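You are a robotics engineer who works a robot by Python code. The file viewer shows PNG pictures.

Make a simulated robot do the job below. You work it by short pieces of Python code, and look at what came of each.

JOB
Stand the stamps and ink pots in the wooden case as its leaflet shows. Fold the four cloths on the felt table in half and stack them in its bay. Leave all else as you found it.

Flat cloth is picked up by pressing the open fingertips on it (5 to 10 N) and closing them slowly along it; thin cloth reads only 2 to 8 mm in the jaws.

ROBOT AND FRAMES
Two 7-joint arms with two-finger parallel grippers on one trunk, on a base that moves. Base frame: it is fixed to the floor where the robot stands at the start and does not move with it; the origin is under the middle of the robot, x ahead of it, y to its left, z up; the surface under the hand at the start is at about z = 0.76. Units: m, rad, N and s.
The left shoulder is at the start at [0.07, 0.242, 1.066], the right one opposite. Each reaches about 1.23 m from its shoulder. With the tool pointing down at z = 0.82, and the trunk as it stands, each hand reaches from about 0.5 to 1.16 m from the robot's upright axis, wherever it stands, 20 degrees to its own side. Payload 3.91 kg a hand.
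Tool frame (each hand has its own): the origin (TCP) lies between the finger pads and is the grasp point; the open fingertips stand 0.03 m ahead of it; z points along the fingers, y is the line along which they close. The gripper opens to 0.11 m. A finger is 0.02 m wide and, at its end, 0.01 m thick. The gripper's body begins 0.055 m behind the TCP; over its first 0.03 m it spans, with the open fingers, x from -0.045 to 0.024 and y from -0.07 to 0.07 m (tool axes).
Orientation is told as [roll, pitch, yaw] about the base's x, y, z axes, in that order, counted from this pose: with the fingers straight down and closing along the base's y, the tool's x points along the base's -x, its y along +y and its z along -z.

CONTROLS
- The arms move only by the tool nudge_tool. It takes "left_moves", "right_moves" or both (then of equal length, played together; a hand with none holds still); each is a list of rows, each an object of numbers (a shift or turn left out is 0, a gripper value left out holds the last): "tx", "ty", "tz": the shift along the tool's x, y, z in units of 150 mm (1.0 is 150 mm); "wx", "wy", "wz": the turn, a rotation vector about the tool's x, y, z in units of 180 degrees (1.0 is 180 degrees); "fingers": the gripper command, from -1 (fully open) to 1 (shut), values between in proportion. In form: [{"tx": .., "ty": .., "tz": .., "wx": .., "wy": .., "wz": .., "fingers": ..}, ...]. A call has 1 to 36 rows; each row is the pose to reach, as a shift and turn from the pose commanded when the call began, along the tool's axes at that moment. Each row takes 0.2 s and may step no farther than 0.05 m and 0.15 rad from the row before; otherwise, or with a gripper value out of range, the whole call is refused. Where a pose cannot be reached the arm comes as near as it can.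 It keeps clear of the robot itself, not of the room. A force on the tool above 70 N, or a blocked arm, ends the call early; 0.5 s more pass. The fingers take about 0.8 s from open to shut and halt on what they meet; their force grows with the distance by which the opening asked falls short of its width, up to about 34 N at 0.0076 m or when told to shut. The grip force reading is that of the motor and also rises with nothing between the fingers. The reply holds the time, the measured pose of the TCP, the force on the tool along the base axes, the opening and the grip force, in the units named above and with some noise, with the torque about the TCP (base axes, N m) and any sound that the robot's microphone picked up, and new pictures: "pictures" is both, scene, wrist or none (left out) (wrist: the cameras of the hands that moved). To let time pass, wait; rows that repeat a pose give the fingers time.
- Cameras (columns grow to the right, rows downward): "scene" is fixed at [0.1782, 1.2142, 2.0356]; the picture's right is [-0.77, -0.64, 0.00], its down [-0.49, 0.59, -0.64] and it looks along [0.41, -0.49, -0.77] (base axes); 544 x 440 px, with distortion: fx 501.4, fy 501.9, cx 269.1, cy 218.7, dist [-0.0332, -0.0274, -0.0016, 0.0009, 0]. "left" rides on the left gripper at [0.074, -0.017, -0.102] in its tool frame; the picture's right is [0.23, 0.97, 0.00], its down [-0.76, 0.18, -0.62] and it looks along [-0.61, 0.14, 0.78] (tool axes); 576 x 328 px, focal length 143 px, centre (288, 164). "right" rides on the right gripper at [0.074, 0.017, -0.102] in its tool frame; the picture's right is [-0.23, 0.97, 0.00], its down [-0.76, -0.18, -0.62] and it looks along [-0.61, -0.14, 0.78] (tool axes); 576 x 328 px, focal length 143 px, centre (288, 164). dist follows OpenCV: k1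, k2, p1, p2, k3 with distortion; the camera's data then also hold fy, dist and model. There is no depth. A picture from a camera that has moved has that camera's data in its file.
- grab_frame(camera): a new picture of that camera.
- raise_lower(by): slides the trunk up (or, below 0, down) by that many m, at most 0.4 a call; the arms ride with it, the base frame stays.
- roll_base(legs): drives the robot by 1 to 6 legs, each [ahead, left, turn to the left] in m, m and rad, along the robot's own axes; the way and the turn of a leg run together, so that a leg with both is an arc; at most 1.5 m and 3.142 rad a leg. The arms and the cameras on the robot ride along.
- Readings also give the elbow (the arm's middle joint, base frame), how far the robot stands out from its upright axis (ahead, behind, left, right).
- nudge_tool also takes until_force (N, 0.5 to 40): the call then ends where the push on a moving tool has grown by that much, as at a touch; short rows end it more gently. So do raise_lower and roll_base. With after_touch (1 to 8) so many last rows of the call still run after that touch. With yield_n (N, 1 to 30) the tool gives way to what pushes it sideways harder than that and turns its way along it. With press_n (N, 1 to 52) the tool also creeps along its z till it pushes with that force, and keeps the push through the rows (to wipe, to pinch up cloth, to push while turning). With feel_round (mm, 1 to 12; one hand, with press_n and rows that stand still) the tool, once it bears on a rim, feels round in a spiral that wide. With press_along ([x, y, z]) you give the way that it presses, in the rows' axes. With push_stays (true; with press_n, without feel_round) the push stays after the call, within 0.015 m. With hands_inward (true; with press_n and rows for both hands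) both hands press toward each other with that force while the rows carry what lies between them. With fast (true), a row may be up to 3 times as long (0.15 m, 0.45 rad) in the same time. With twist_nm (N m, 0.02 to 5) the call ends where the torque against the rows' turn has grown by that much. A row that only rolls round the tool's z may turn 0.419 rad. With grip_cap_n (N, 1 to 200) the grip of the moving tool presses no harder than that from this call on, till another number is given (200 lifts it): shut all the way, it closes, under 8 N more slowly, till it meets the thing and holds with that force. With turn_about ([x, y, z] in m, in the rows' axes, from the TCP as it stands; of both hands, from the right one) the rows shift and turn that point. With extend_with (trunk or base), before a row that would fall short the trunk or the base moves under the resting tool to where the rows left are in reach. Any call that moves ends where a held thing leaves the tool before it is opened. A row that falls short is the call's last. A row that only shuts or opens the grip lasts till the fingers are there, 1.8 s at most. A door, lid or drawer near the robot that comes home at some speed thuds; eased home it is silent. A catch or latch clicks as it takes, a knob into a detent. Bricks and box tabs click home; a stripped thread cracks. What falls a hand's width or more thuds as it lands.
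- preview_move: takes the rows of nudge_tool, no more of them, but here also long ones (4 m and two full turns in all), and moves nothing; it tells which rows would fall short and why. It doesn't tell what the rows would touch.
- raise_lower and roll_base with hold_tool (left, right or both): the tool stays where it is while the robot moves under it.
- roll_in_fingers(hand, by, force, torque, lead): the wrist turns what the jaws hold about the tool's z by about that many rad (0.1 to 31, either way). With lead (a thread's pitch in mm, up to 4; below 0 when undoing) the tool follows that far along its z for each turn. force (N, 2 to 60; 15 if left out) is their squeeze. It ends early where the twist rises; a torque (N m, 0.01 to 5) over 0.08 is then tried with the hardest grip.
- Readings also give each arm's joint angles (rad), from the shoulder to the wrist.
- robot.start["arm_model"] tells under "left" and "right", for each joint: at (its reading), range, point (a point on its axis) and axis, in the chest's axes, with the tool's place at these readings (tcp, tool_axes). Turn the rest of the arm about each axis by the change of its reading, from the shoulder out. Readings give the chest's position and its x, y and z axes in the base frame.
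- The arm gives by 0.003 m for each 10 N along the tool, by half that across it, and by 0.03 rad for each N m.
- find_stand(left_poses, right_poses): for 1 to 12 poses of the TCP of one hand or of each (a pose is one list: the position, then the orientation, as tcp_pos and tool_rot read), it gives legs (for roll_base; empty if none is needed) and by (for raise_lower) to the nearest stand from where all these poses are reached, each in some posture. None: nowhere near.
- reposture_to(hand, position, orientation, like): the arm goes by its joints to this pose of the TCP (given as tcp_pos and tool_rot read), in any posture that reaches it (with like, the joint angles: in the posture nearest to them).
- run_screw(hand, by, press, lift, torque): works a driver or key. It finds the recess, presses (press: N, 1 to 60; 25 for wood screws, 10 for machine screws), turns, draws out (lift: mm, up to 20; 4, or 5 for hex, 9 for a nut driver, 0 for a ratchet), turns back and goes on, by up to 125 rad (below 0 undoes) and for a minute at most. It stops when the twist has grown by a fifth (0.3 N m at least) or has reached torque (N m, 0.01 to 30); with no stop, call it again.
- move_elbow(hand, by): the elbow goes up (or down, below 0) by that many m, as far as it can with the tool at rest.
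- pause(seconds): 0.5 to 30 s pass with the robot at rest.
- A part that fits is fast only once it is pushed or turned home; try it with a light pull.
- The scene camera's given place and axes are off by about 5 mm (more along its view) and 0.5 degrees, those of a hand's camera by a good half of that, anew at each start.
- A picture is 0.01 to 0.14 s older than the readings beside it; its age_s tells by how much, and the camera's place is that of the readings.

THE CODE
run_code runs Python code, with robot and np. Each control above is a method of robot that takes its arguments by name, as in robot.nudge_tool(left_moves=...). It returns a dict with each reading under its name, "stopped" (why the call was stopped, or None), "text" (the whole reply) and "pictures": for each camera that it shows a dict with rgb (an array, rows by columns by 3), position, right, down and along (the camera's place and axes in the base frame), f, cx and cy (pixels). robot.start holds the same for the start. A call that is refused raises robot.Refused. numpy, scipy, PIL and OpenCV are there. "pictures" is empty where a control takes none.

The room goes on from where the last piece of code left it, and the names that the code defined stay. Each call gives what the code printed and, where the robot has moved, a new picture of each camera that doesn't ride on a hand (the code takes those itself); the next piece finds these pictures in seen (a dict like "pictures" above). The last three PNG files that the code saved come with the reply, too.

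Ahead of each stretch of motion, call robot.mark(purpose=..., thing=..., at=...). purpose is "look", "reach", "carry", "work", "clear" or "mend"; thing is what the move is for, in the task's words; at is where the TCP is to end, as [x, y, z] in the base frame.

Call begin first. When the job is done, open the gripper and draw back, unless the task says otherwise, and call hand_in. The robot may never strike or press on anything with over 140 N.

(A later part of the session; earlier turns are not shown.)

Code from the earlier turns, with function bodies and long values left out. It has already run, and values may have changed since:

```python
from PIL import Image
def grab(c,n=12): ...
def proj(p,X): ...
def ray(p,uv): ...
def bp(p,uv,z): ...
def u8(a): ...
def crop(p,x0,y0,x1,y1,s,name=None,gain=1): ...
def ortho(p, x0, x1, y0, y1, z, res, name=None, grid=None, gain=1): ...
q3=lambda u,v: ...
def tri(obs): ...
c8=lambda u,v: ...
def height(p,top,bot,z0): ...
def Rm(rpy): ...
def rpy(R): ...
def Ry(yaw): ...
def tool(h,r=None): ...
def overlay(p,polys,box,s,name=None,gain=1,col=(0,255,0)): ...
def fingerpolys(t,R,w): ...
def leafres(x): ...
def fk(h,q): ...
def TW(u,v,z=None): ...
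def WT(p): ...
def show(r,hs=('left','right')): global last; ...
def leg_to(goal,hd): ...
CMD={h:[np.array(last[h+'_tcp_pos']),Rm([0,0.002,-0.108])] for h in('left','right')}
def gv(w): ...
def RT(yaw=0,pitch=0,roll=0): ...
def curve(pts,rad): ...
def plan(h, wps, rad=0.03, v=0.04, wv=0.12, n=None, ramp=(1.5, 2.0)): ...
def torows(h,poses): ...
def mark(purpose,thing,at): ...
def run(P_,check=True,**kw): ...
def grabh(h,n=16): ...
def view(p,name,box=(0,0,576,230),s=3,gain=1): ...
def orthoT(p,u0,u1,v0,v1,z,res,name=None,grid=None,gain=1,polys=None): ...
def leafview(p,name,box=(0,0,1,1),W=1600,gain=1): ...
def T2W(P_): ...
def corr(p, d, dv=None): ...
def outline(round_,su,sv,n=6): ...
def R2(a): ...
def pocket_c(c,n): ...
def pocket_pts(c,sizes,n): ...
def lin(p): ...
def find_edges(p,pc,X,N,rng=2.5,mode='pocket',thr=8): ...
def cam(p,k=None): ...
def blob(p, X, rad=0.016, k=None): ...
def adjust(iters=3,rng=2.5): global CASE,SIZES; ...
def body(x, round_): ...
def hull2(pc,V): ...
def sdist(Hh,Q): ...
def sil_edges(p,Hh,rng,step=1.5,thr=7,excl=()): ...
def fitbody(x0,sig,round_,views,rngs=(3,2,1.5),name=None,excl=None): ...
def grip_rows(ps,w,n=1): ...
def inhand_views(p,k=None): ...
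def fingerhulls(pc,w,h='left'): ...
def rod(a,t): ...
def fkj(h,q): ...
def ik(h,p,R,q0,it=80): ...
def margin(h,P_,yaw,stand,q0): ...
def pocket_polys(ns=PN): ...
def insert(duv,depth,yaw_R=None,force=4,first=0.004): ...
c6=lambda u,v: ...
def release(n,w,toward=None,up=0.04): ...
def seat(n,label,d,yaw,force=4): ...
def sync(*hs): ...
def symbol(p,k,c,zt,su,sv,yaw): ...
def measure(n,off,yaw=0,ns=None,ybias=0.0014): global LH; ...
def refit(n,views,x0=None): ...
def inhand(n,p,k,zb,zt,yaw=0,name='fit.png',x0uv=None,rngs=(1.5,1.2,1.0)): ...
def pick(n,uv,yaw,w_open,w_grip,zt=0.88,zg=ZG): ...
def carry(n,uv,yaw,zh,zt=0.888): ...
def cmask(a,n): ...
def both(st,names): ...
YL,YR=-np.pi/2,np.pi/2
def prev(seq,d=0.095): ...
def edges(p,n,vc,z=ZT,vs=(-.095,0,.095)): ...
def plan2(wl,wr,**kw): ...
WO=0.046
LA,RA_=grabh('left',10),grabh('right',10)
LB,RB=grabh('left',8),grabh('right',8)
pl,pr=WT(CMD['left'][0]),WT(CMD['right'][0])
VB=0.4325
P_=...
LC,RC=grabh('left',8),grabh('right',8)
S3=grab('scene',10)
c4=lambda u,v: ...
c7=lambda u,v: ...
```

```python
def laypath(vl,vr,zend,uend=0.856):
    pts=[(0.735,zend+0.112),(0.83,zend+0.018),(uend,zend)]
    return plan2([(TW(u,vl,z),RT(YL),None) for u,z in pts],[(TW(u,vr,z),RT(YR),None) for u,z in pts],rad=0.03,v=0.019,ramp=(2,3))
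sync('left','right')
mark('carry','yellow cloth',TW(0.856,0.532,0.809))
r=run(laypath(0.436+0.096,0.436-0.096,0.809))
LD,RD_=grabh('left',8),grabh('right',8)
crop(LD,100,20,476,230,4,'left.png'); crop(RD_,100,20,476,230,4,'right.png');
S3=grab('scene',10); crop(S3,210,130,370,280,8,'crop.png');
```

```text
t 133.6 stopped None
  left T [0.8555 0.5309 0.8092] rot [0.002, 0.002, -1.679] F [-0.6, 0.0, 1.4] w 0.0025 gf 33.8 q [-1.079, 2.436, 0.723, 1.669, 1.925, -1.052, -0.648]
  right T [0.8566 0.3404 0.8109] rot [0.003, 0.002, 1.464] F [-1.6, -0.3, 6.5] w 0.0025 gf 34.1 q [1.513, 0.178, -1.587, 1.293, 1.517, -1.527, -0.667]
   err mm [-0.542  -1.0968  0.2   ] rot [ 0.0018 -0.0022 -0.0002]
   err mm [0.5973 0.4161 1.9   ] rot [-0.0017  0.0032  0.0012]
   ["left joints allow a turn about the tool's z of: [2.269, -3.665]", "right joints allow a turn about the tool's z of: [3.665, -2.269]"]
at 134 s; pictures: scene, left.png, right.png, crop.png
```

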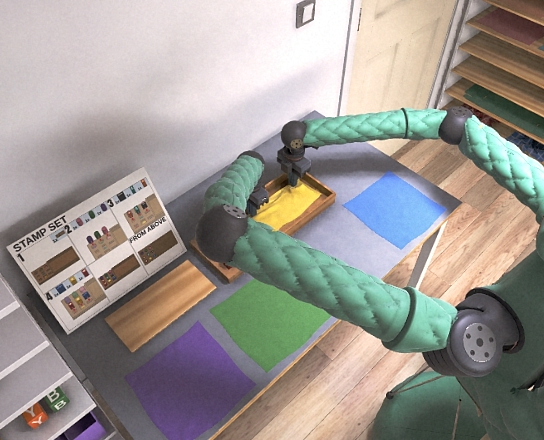

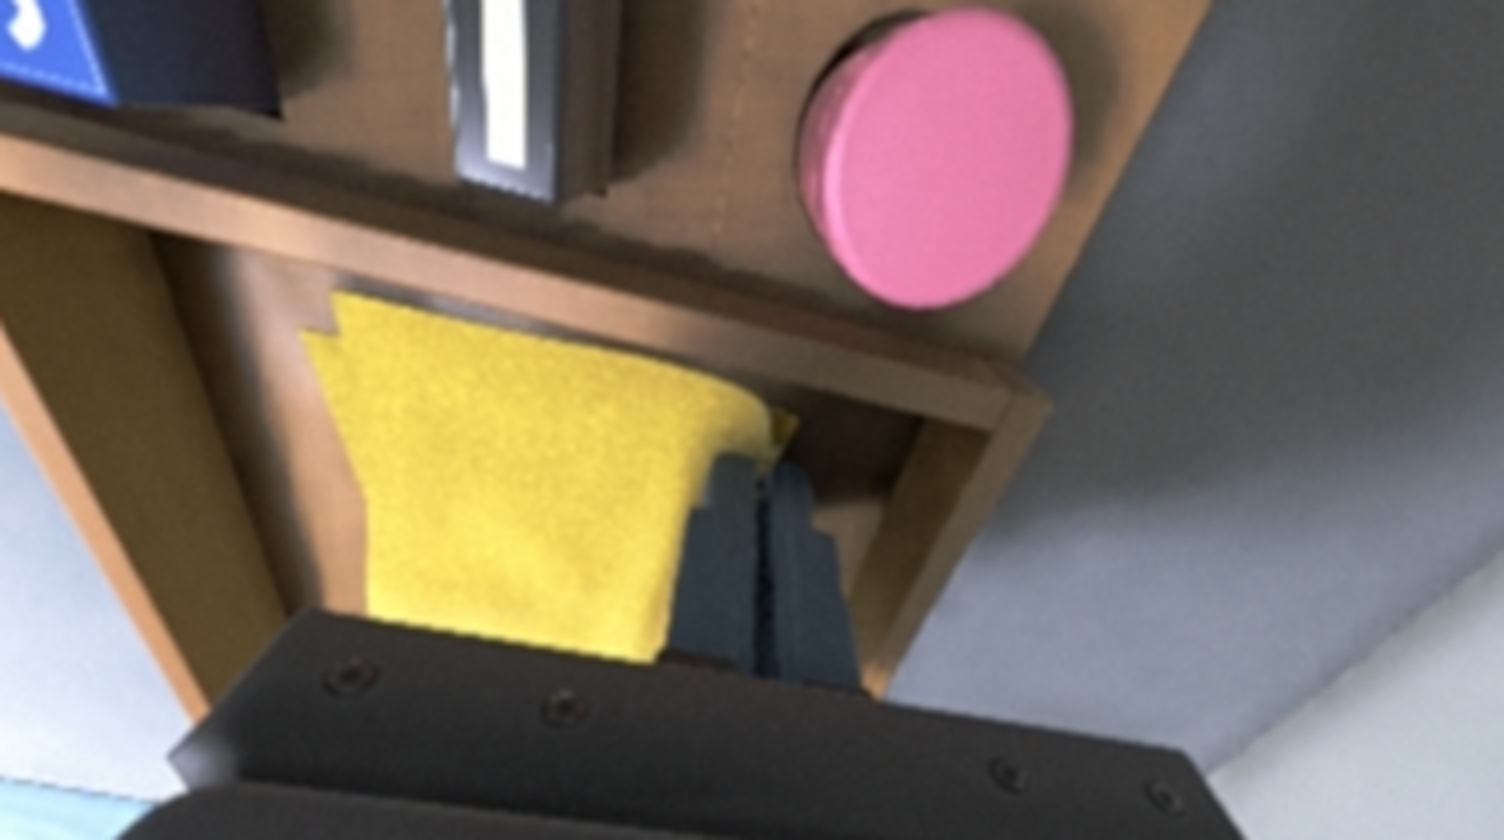

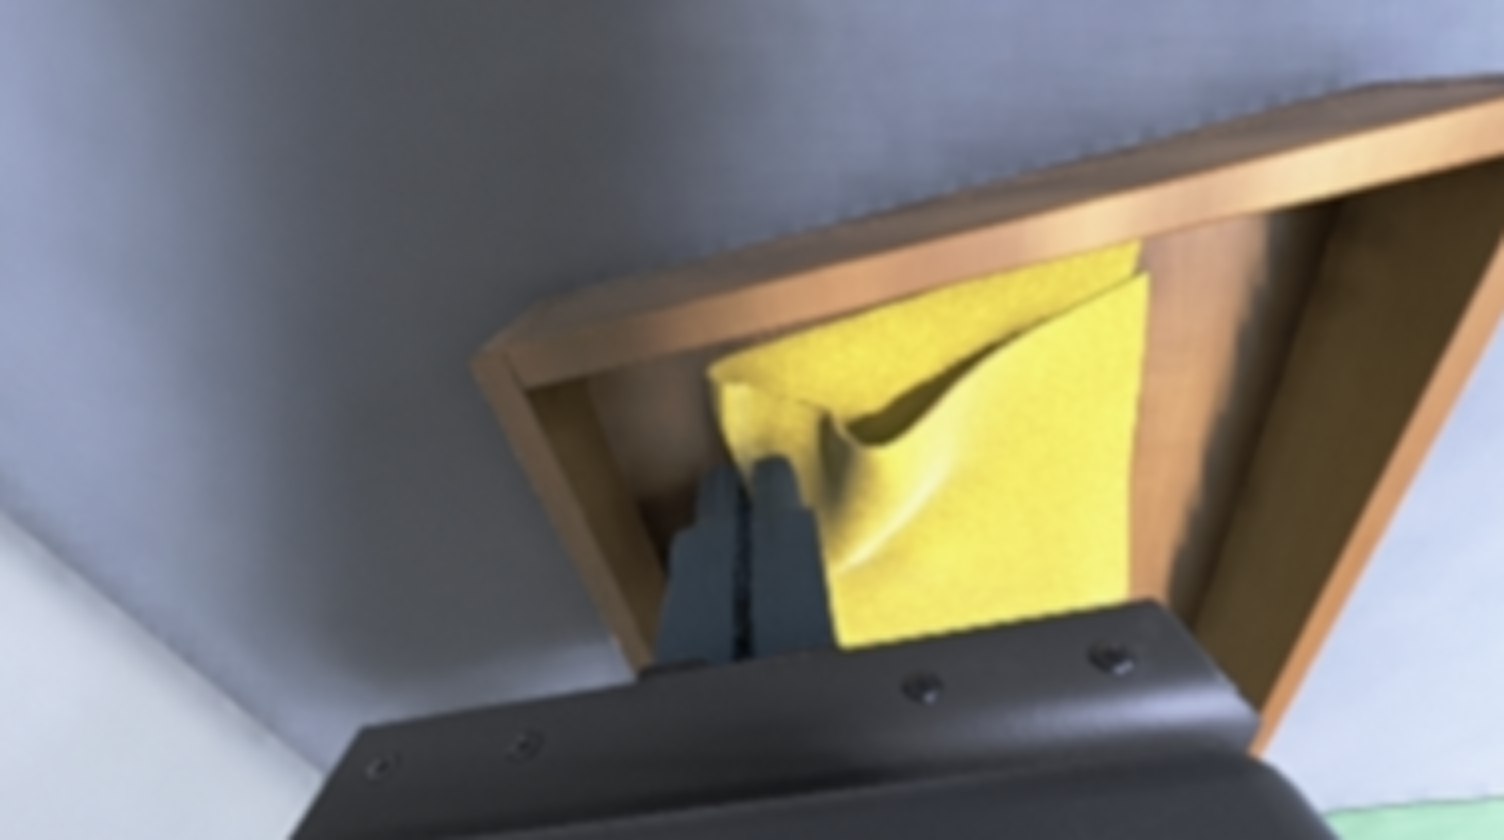

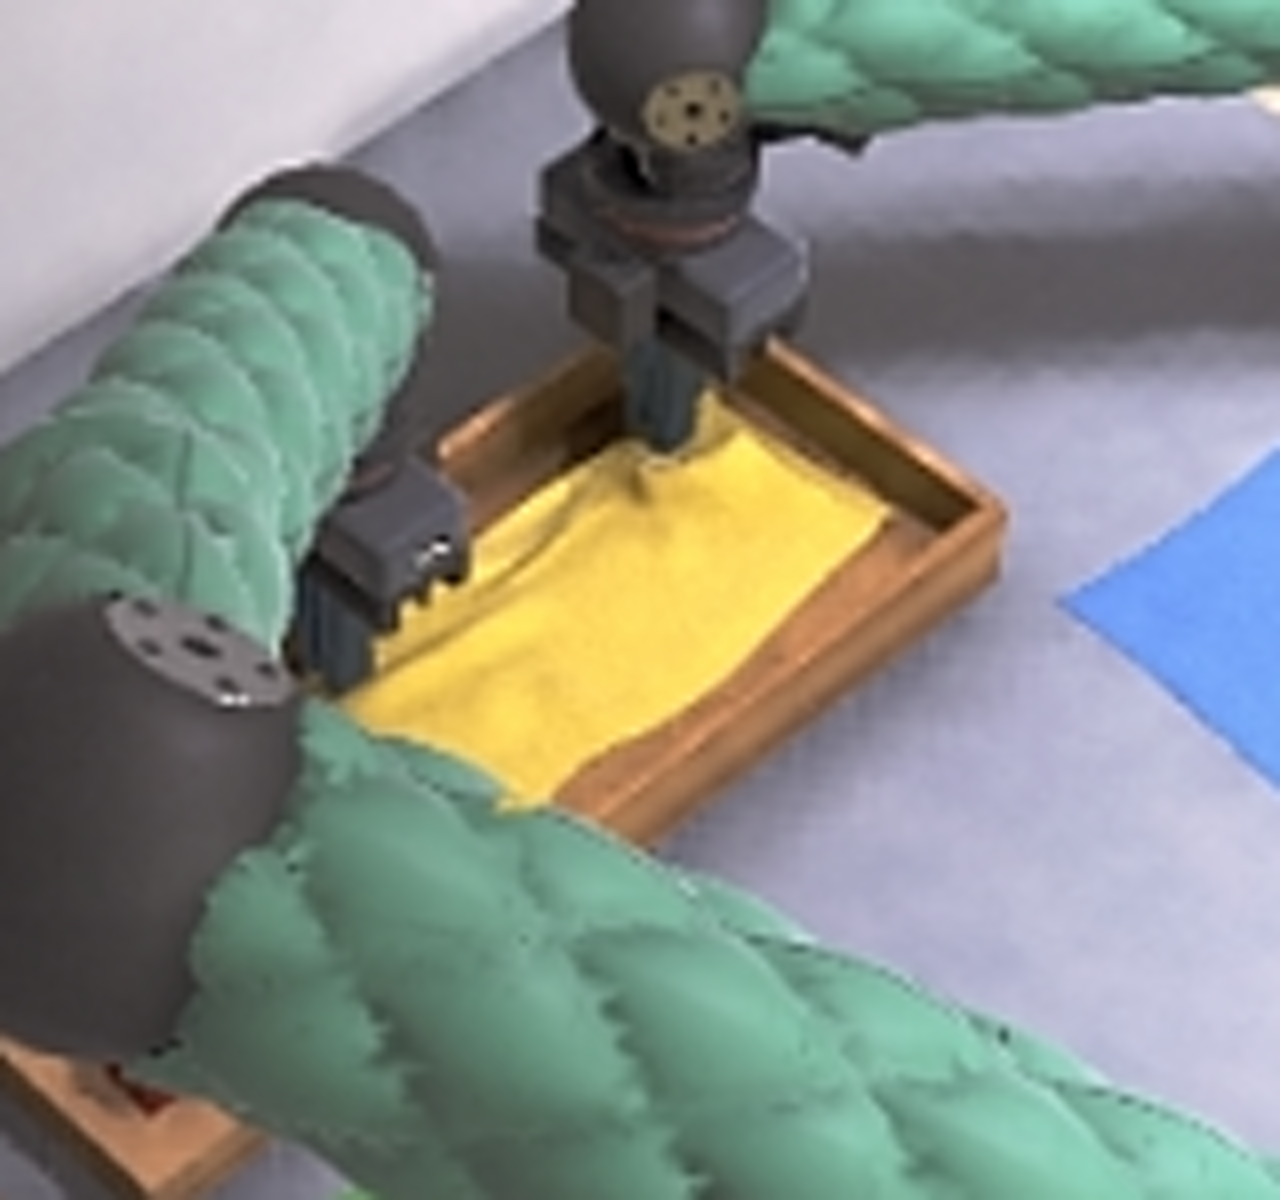

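```python
def letgo(label,w=0.03,up=0.075,fwd=0.004,ease=0.005):
    sync('left','right'); P_={}
    for h in('left','right'):
        p,R=CMD[h]
        P_[h]=[(p+[0,0,ease],R,0.0),(p+[0,0,ease],R,w)]+[(p+TW(fwd*min(1,3*f),0,ease+f*(up-ease)),R,w) for f in(0.08,0.28,0.6,0.88,1.0)]
    mark('clear',label,P_['left'][-1][0])
    return run(P_)
r=letgo('yellow cloth')
def baypics():
    global LE,RE,S4
    LE,RE=grabh('left',8),grabh('right',8); S4=grab('scene',10)
    Image.fromarray(np.concatenate([orthoT(cam(p),0.70,0.91,0.27,0.59,0.779,0.0004,grid=0.02) for p in(LE,RE)],1)).save('top.png')
    Image.fromarray(np.concatenate([crop(p,150,50,426,200,5) for p in(LE,RE)],0)).save('hands.png')
    crop(S4,210,140,360,270,8,'crop.png')
baypics()
```

```text
t 136.6 stopped None
  left T [0.86   0.532  0.8842] rot [0.002, 0.002, -1.679] F [-0.1, 0.0, 0.0] w 0.0302 gf 0.0 q [-1.002, 2.417, 0.763, 1.667, 1.969, -1.154, -0.674]
  right T [0.8597 0.3395 0.8837] rot [0.003, 0.003, 1.464] F [-0.1, -0.4, 0.1] w 0.0306 gf 0.1 q [1.583, 0.18, -1.555, 1.293, 1.571, -1.588, -0.668]
   err mm [0.5085 1.0923 0.    ] rot [ 0.0011 -0.0013 -0.0001]
   err mm [-0.8881 -0.8696 -2.2   ] rot [-0.002   0.002   0.0007]
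   ["left joints allow a turn about the tool's z of: [2.269, -3.665]", "right joints allow a turn about the tool's z of: [3.665, -2.269]"]
at 137 s; pictures: scene, top.png, hands.png, crop.png
```

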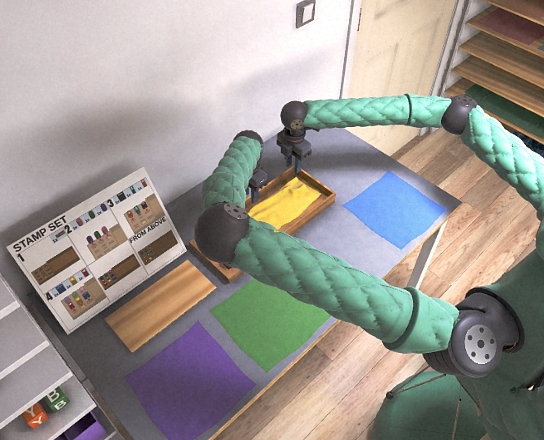

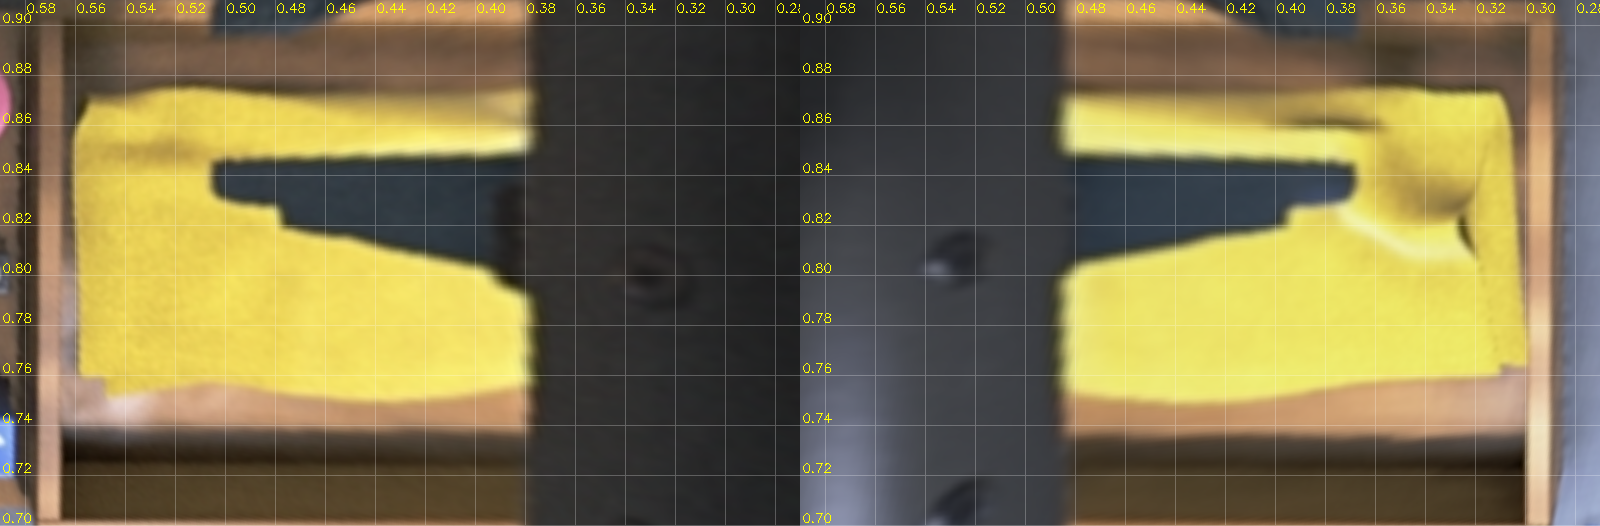

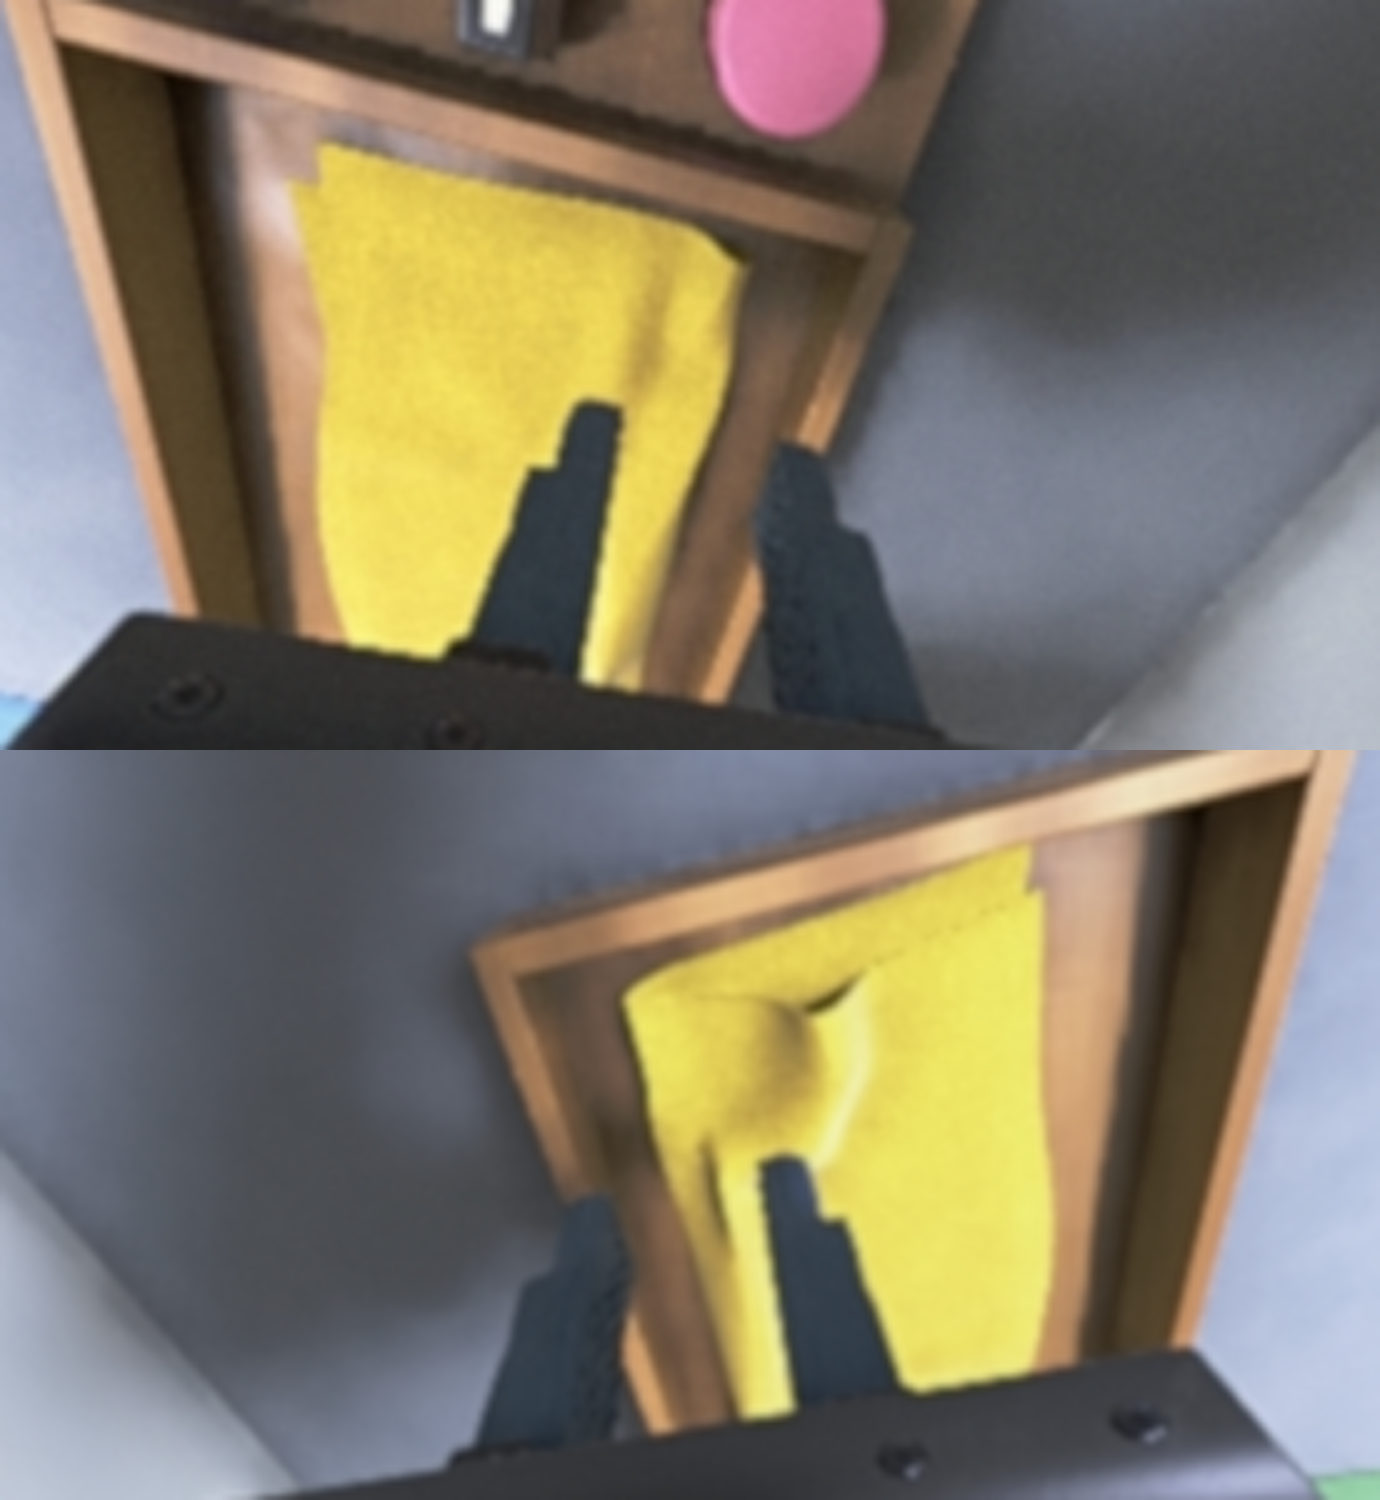

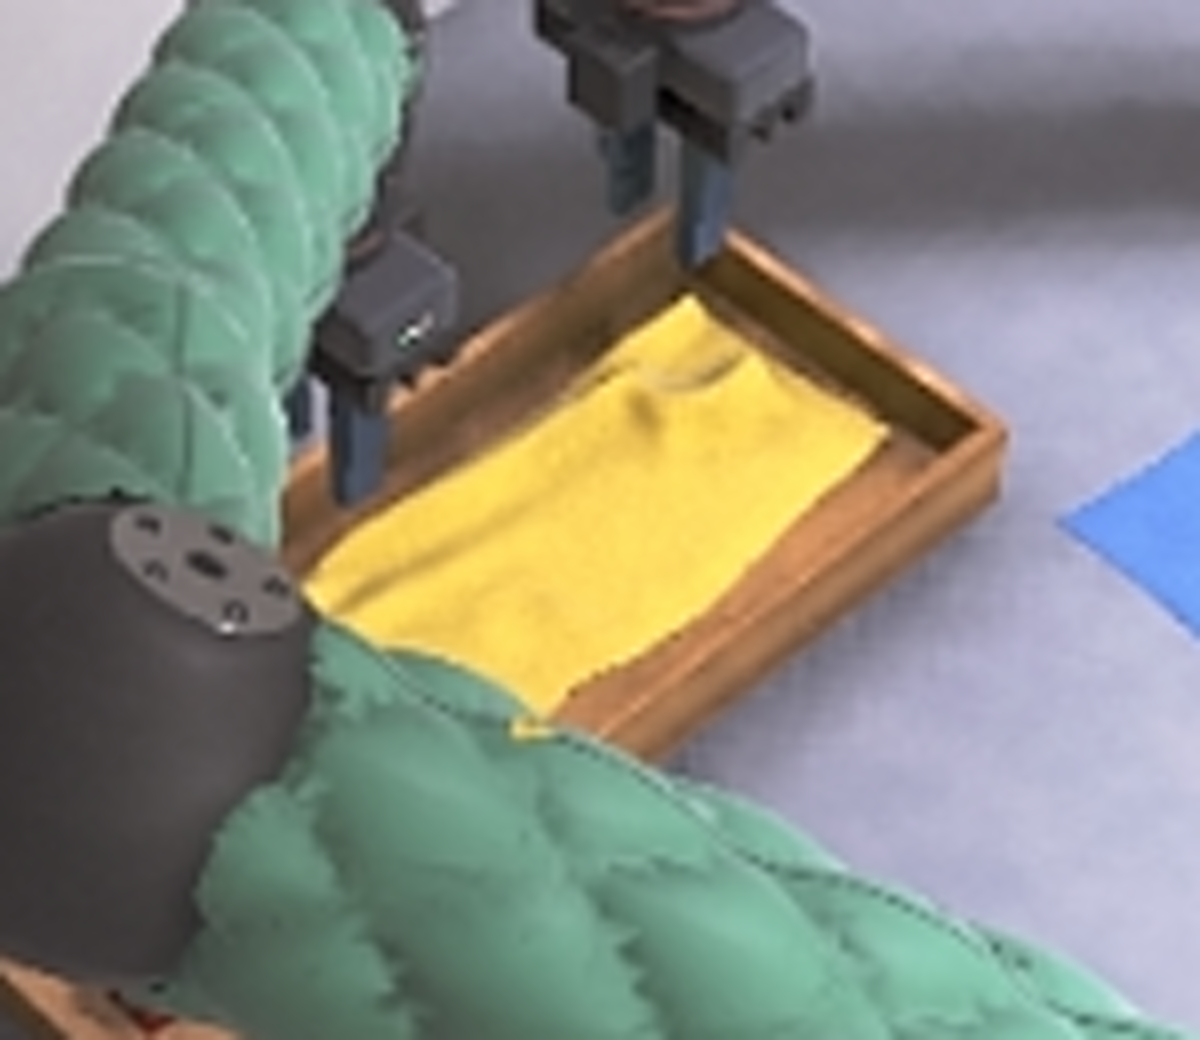

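```python
c5=lambda u,v:((u+.5)/5-.5+150,(v+.5)/5-.5+50); c8b=lambda u,v:((u+.5)/8-.5+210,(v+.5)/8-.5+140)
c4=lambda u,v:((u+.5)/4-.5+100,(v+.5)/4-.5+20)
for n,o in dict(kink=[(cam(RE),c5(825,258)),(cam(S4),c8b(752,350))],corner=[(cam(RE),c5(1043,140)),(cam(S4),c8b(890,432))],foldcorner=[(cam(RE),c5(623,248)),(cam(S4),c8b(690,295))],lcorner=[(cam(LE),c5(290,182)),(cam(LD),c4(300,333))],lcorner2=[(cam(LE),c5(321,142)),(cam(LD),c4(332,291))]).items():
    X,e=tri(o); print(n,WT(X),e)
a=crop(RE,260,55,380,150,12).astype(float); Image.fromarray(u8((a-100)*1.7)).save('r.png')
```

```text
kink [0.8209 0.3224 0.7948] [array([-0.6951,  0.7816]), array([0.3631, 0.0665])]
corner [0.7588 0.3081 0.7811] [array([ 1.7845, -2.0745]), array([-0.8124,  0.0549])]
foldcorner [0.8718 0.3097 0.7824] [array([ 0.3066, -0.3261]), array([-0.1599, -0.063 ])]
lcorner [0.7522 0.5475 0.7798] [array([-0.0257, -0.0381]), array([0.0453, 0.0524])]
lcorner2 [0.7611 0.5586 0.7807] [array([0.1006, 0.1689]), array([-0.1814, -0.2389])]
at 137 s; pictures: r.png
```

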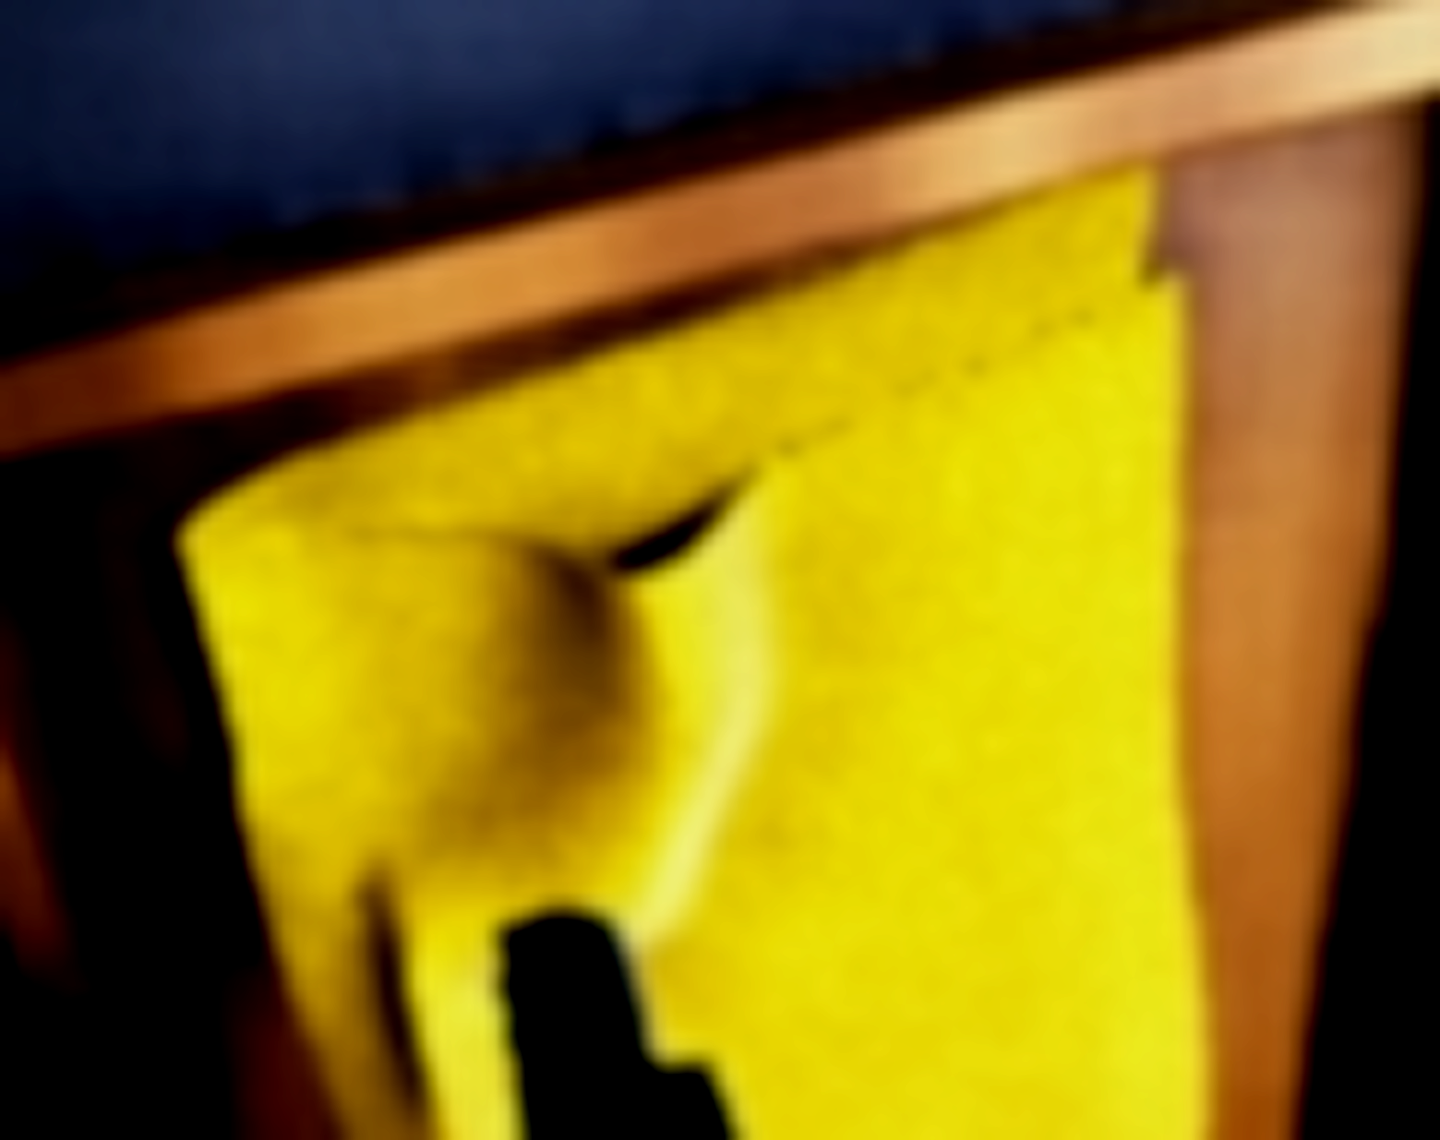

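```python
sync('left','right')
mark('work','yellow cloth',TW(0.838,0.328,0.811))
ps=plan('right',[(TW(0.842,0.331,0.845),None,None),(TW(0.840,0.329,0.825),None,None),(TW(0.836,0.327,0.8105),None,None)],v=0.016,rad=0.01,ramp=(1,3))
r=run({'right':ps})
RF=grabh('right',6)
sync('right'); p=CMD['right'][0]
mark('clear','yellow cloth',p+[0,0,0.06])
r=run({'right':plan('right',[(p+[0,0,0.06],None,None)],v=0.025,ramp=(1.5,1.5))})
RG=grabh('right',8); S4=grab('scene',10)
Image.fromarray(np.concatenate([crop(p,150,30,426,180,5) for p in(RF,RG)],0)).save('hands.png'); crop(S4,210,140,360,270,8,'crop.png');
```

```text
t 138.5 stopped None
  right T [0.8356 0.3274 0.8107] rot [0.005, 0.003, 1.464] F [-0.3, 0.1, 0.4] w 0.0306 gf 0.0 q [1.518, 0.227, -1.597, 1.375, 1.52, -1.522, -0.632]
   err mm [-0.4194  0.3748  0.2   ] rot [-0.001   0.0032  0.0004]
   ["right joints allow a turn about the tool's z of: [3.665, -2.269]"]
t 139.7 stopped None
  right T [0.8354 0.3276 0.8711] rot [0.005, 0.003, 1.464] F [0.1, 0.1, 0.0] w 0.0306 gf 0.0 q [1.573, 0.229, -1.564, 1.382, 1.564, -1.578, -0.628]
   err mm [-0.2204  0.1773  0.4   ] rot [-0.0006  0.0019  0.0003]
   ["right joints allow a turn about the tool's z of: [3.665, -2.269]"]
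at 140 s; pictures: scene, hands.png, crop.png
```

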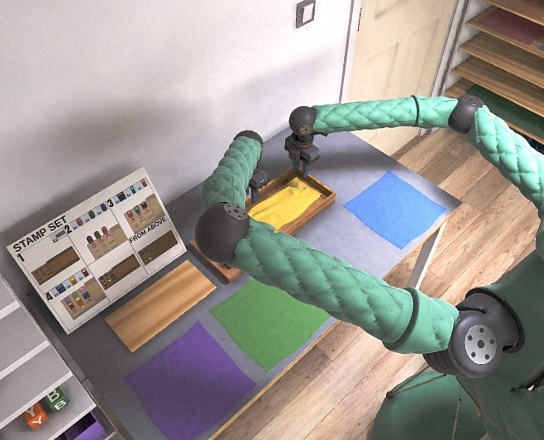

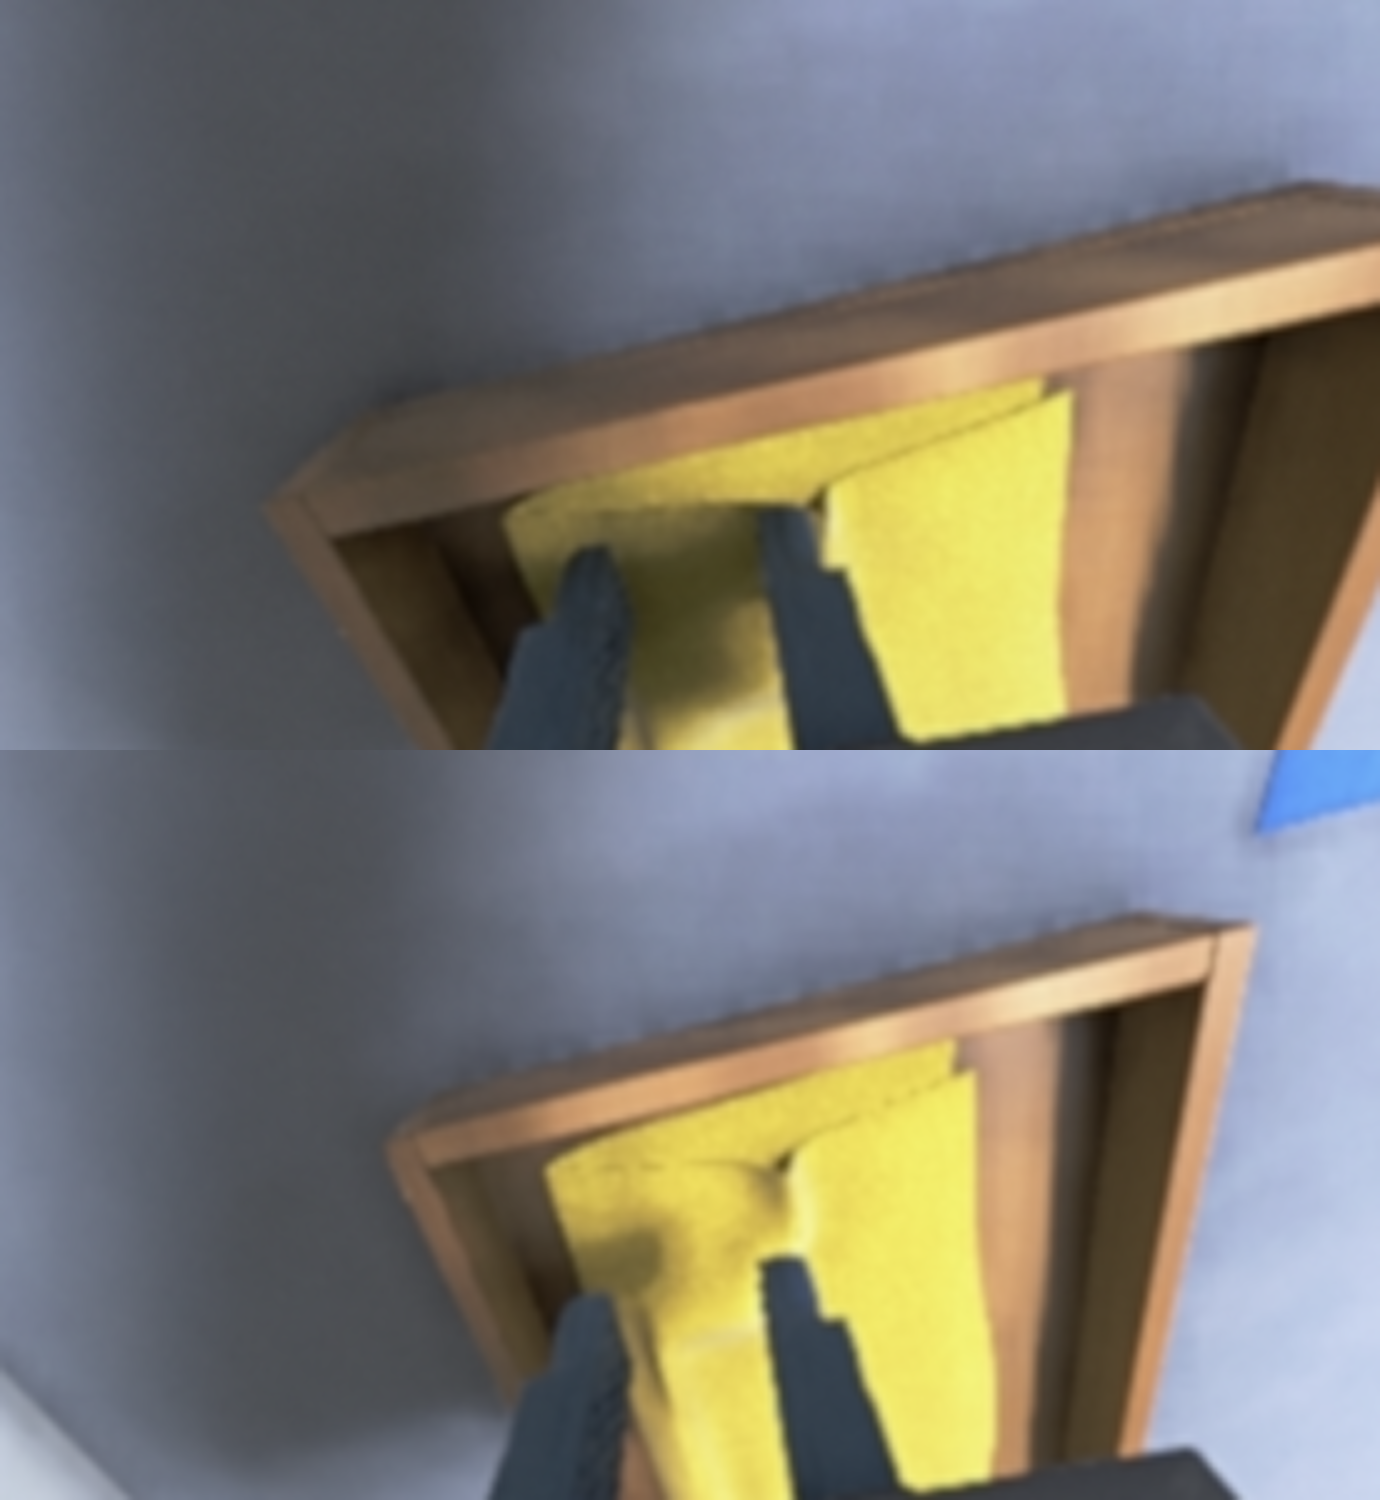

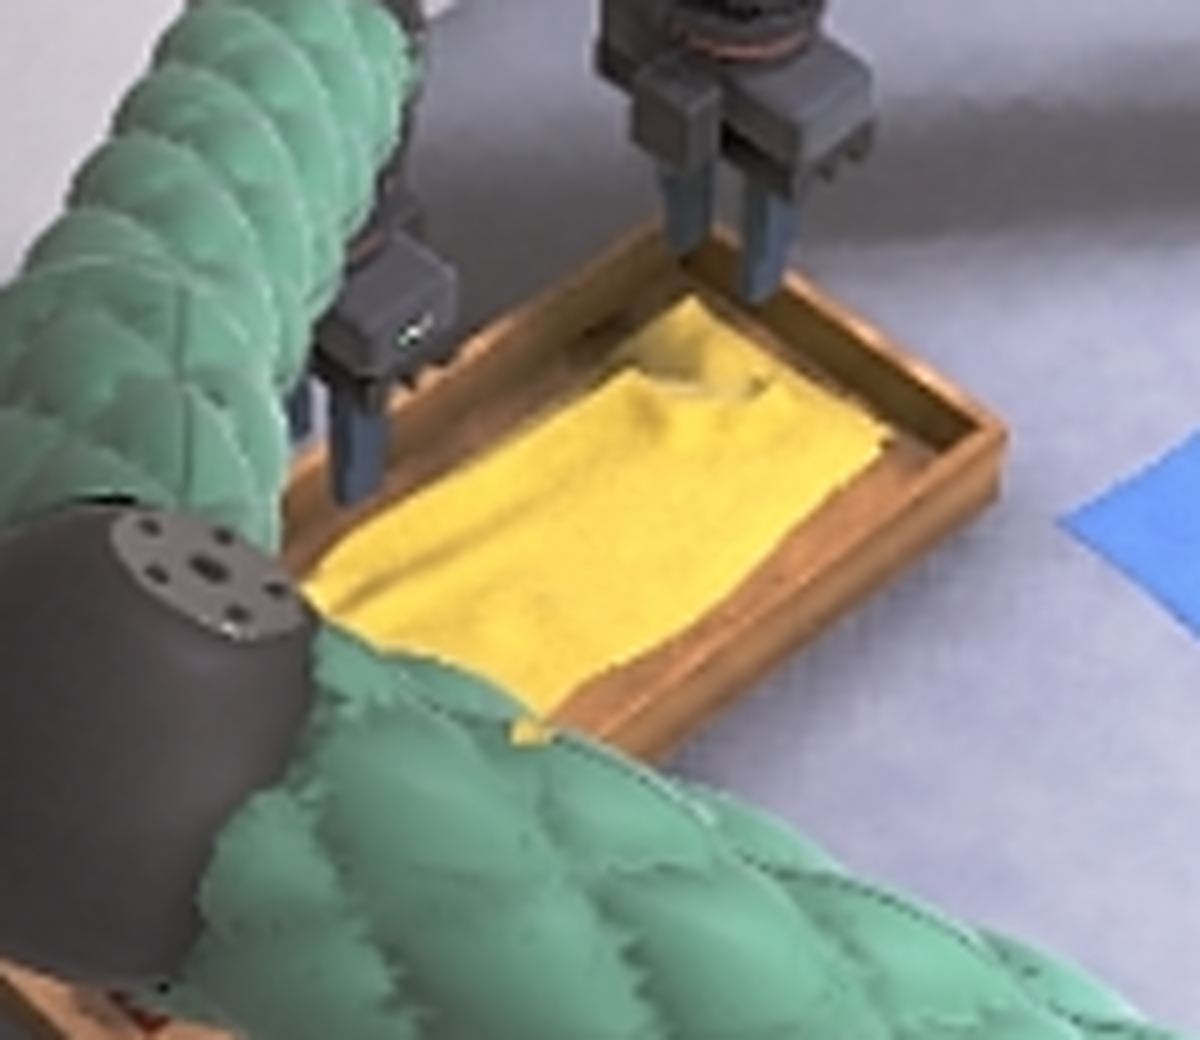

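```python
D=0.107
def approach(label,vc,uL,uR,zt=0.882):
    sync('left','right')
    mark('reach',label,TW(uL,vc+D,0.792))
    P_=plan2([(TW(uL+0.015,vc+D,zt),RT(YL),WO),(TW(uL,vc+D,0.80),None,None)],[(TW(uR+0.015,vc-D,zt),RT(YR),WO),(TW(uR,vc-D,0.80),None,None)],rad=0.06,v=0.04,wv=0.135,ramp=(1.5,3.5))
    r=run(P_); clothpics(vc)
def clothpics(vc,z=0.762):
    global LA,RA_
    LA,RA_=grabh('left',8),grabh('right',8)
    ims=[]
    for h,p,v0,v1 in(('left',LA,vc,vc+0.16),('right',RA_,vc-0.16,vc)):
        t=WT(tool(h)[0]); ims.append(orthoT(cam(p),0.41,0.71,v0,v1,z,0.0003,grid=0.02,polys=[[t[:2]+[0.004,0],t[:2]+[0,0.004],t[:2]-[0.004,0],t[:2]-[0,0.004]]])[:1000])
    Image.fromarray(np.concatenate(ims,1)).save('top.png')
vc=0.7415; approach('green cloth',vc,0.5615,0.557)
```

```text
t 143.2 stopped None
  left T [0.5618 0.8488 0.799 ] rot [0.0, -0.003, -1.679] F [0.2, 0.0, 0.5] w 0.0464 gf 0.2 q [-0.545, 1.244, 0.571, 2.253, 1.347, -1.74, -0.873]
  right T [0.5573 0.6349 0.8002] rot [-0.002, -0.002, 1.463] F [0.3, 0.2, -0.1] w 0.0454 gf 0.1 q [1.504, -0.12, -1.644, 1.705, 1.485, -1.51, 0.049]
   err mm [ 0.2808  0.2998 -1.    ] rot [-0.003   0.0003 -0.0002]
   err mm [0.3141 0.372  0.2   ] rot [ 0.0018 -0.0022  0.0002]
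   ["left joints allow a turn about the tool's z of: [2.094, -3.84]", "right joints allow a turn about the tool's z of: [3.142, -2.967]"]
at 143 s; pictures: scene, top.png
```

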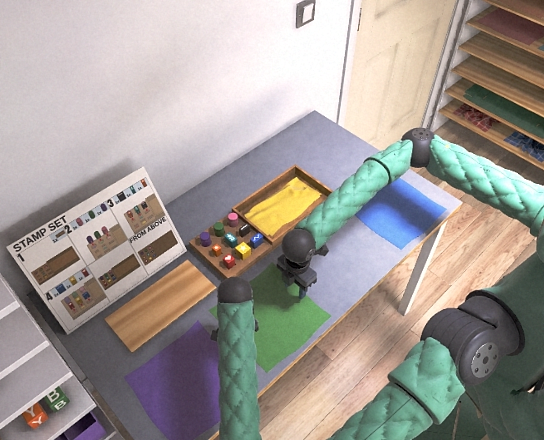

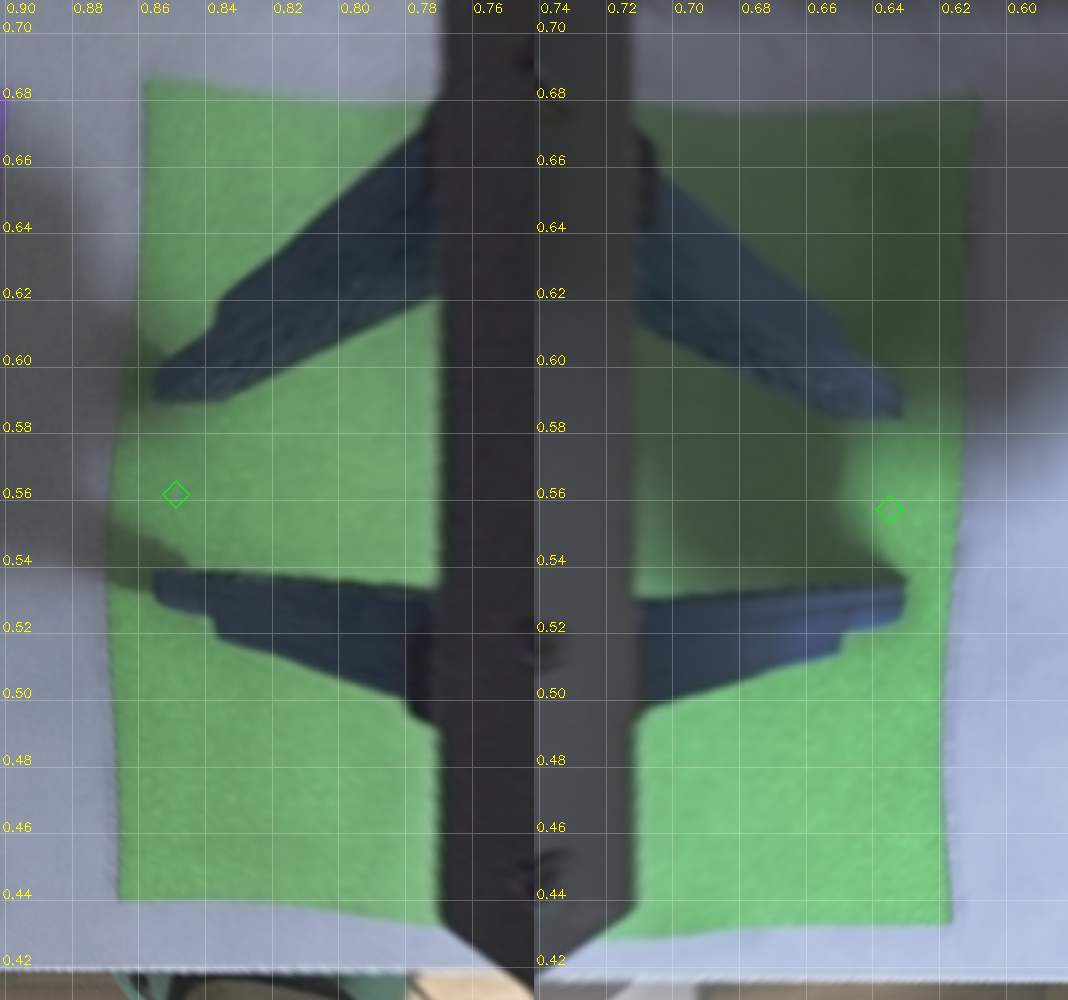

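```python
def pinch(label,du=(0,0),zc=0.7935):
    global LB,RB
    sync('left','right'); P_={}
    for h,y,s,d in(('left',YL,1,du[0]),('right',YR,-1,du[1])):
        p=CMD[h][0]+TW(d,0,0); p1=np.r_[p[:2],zc]
        rows=[((p+p1)/2,RT(y),WO)]+[(p1,RT(y),WO)]*4
        rows+=[(p1+TW(0,s*0.00012*(i+1),0),RT(y),w) for i,w in enumerate(np.linspace(WO,0,9)[1:])]
        P_[h]=rows+[rows[-1]]
    mark('work',label,P_['left'][-1][0])
    r=run(P_,press_n=7)
    LB,RB=grabh('left',8),grabh('right',8)
    Image.fromarray(np.concatenate([crop(p,130,60,446,200,5) for p in(LB,RB)],0)).save('hands.png')
    vc=(WT(tool('left')[0])[1]+WT(tool('right')[0])[1])/2
    Image.fromarray(np.concatenate([orthoT(cam(p),0.42,0.70,a,b,0.762,0.0004,grid=0.02)[:700] for p,a,b in((LB,vc,vc+0.16),(RB,vc-0.16,vc))],1)).save('top.png')
pinch('green cloth')
```

```text
t 152.4 stopped None
  left T [0.562  0.8494 0.7917] rot [0.0, 0.0, -1.681] F [0.7, -2.7, 7.4] w 0.0022 gf 34.1 q [-0.546, 1.241, 0.557, 2.248, 1.335, -1.731, -0.88]
  right T [0.5578 0.6341 0.7914] rot [0.0, -0.003, 1.463] F [1.8, 2.2, 6.9] w 0.0058 gf 4.0 q [1.492, -0.12, -1.651, 1.7, 1.475, -1.504, 0.045]
   ["left joints allow a turn about the tool's z of: [2.094, -3.84]", "right joints allow a turn about the tool's z of: [3.142, -2.967]"]
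at 152 s; pictures: scene, hands.png, top.png
```

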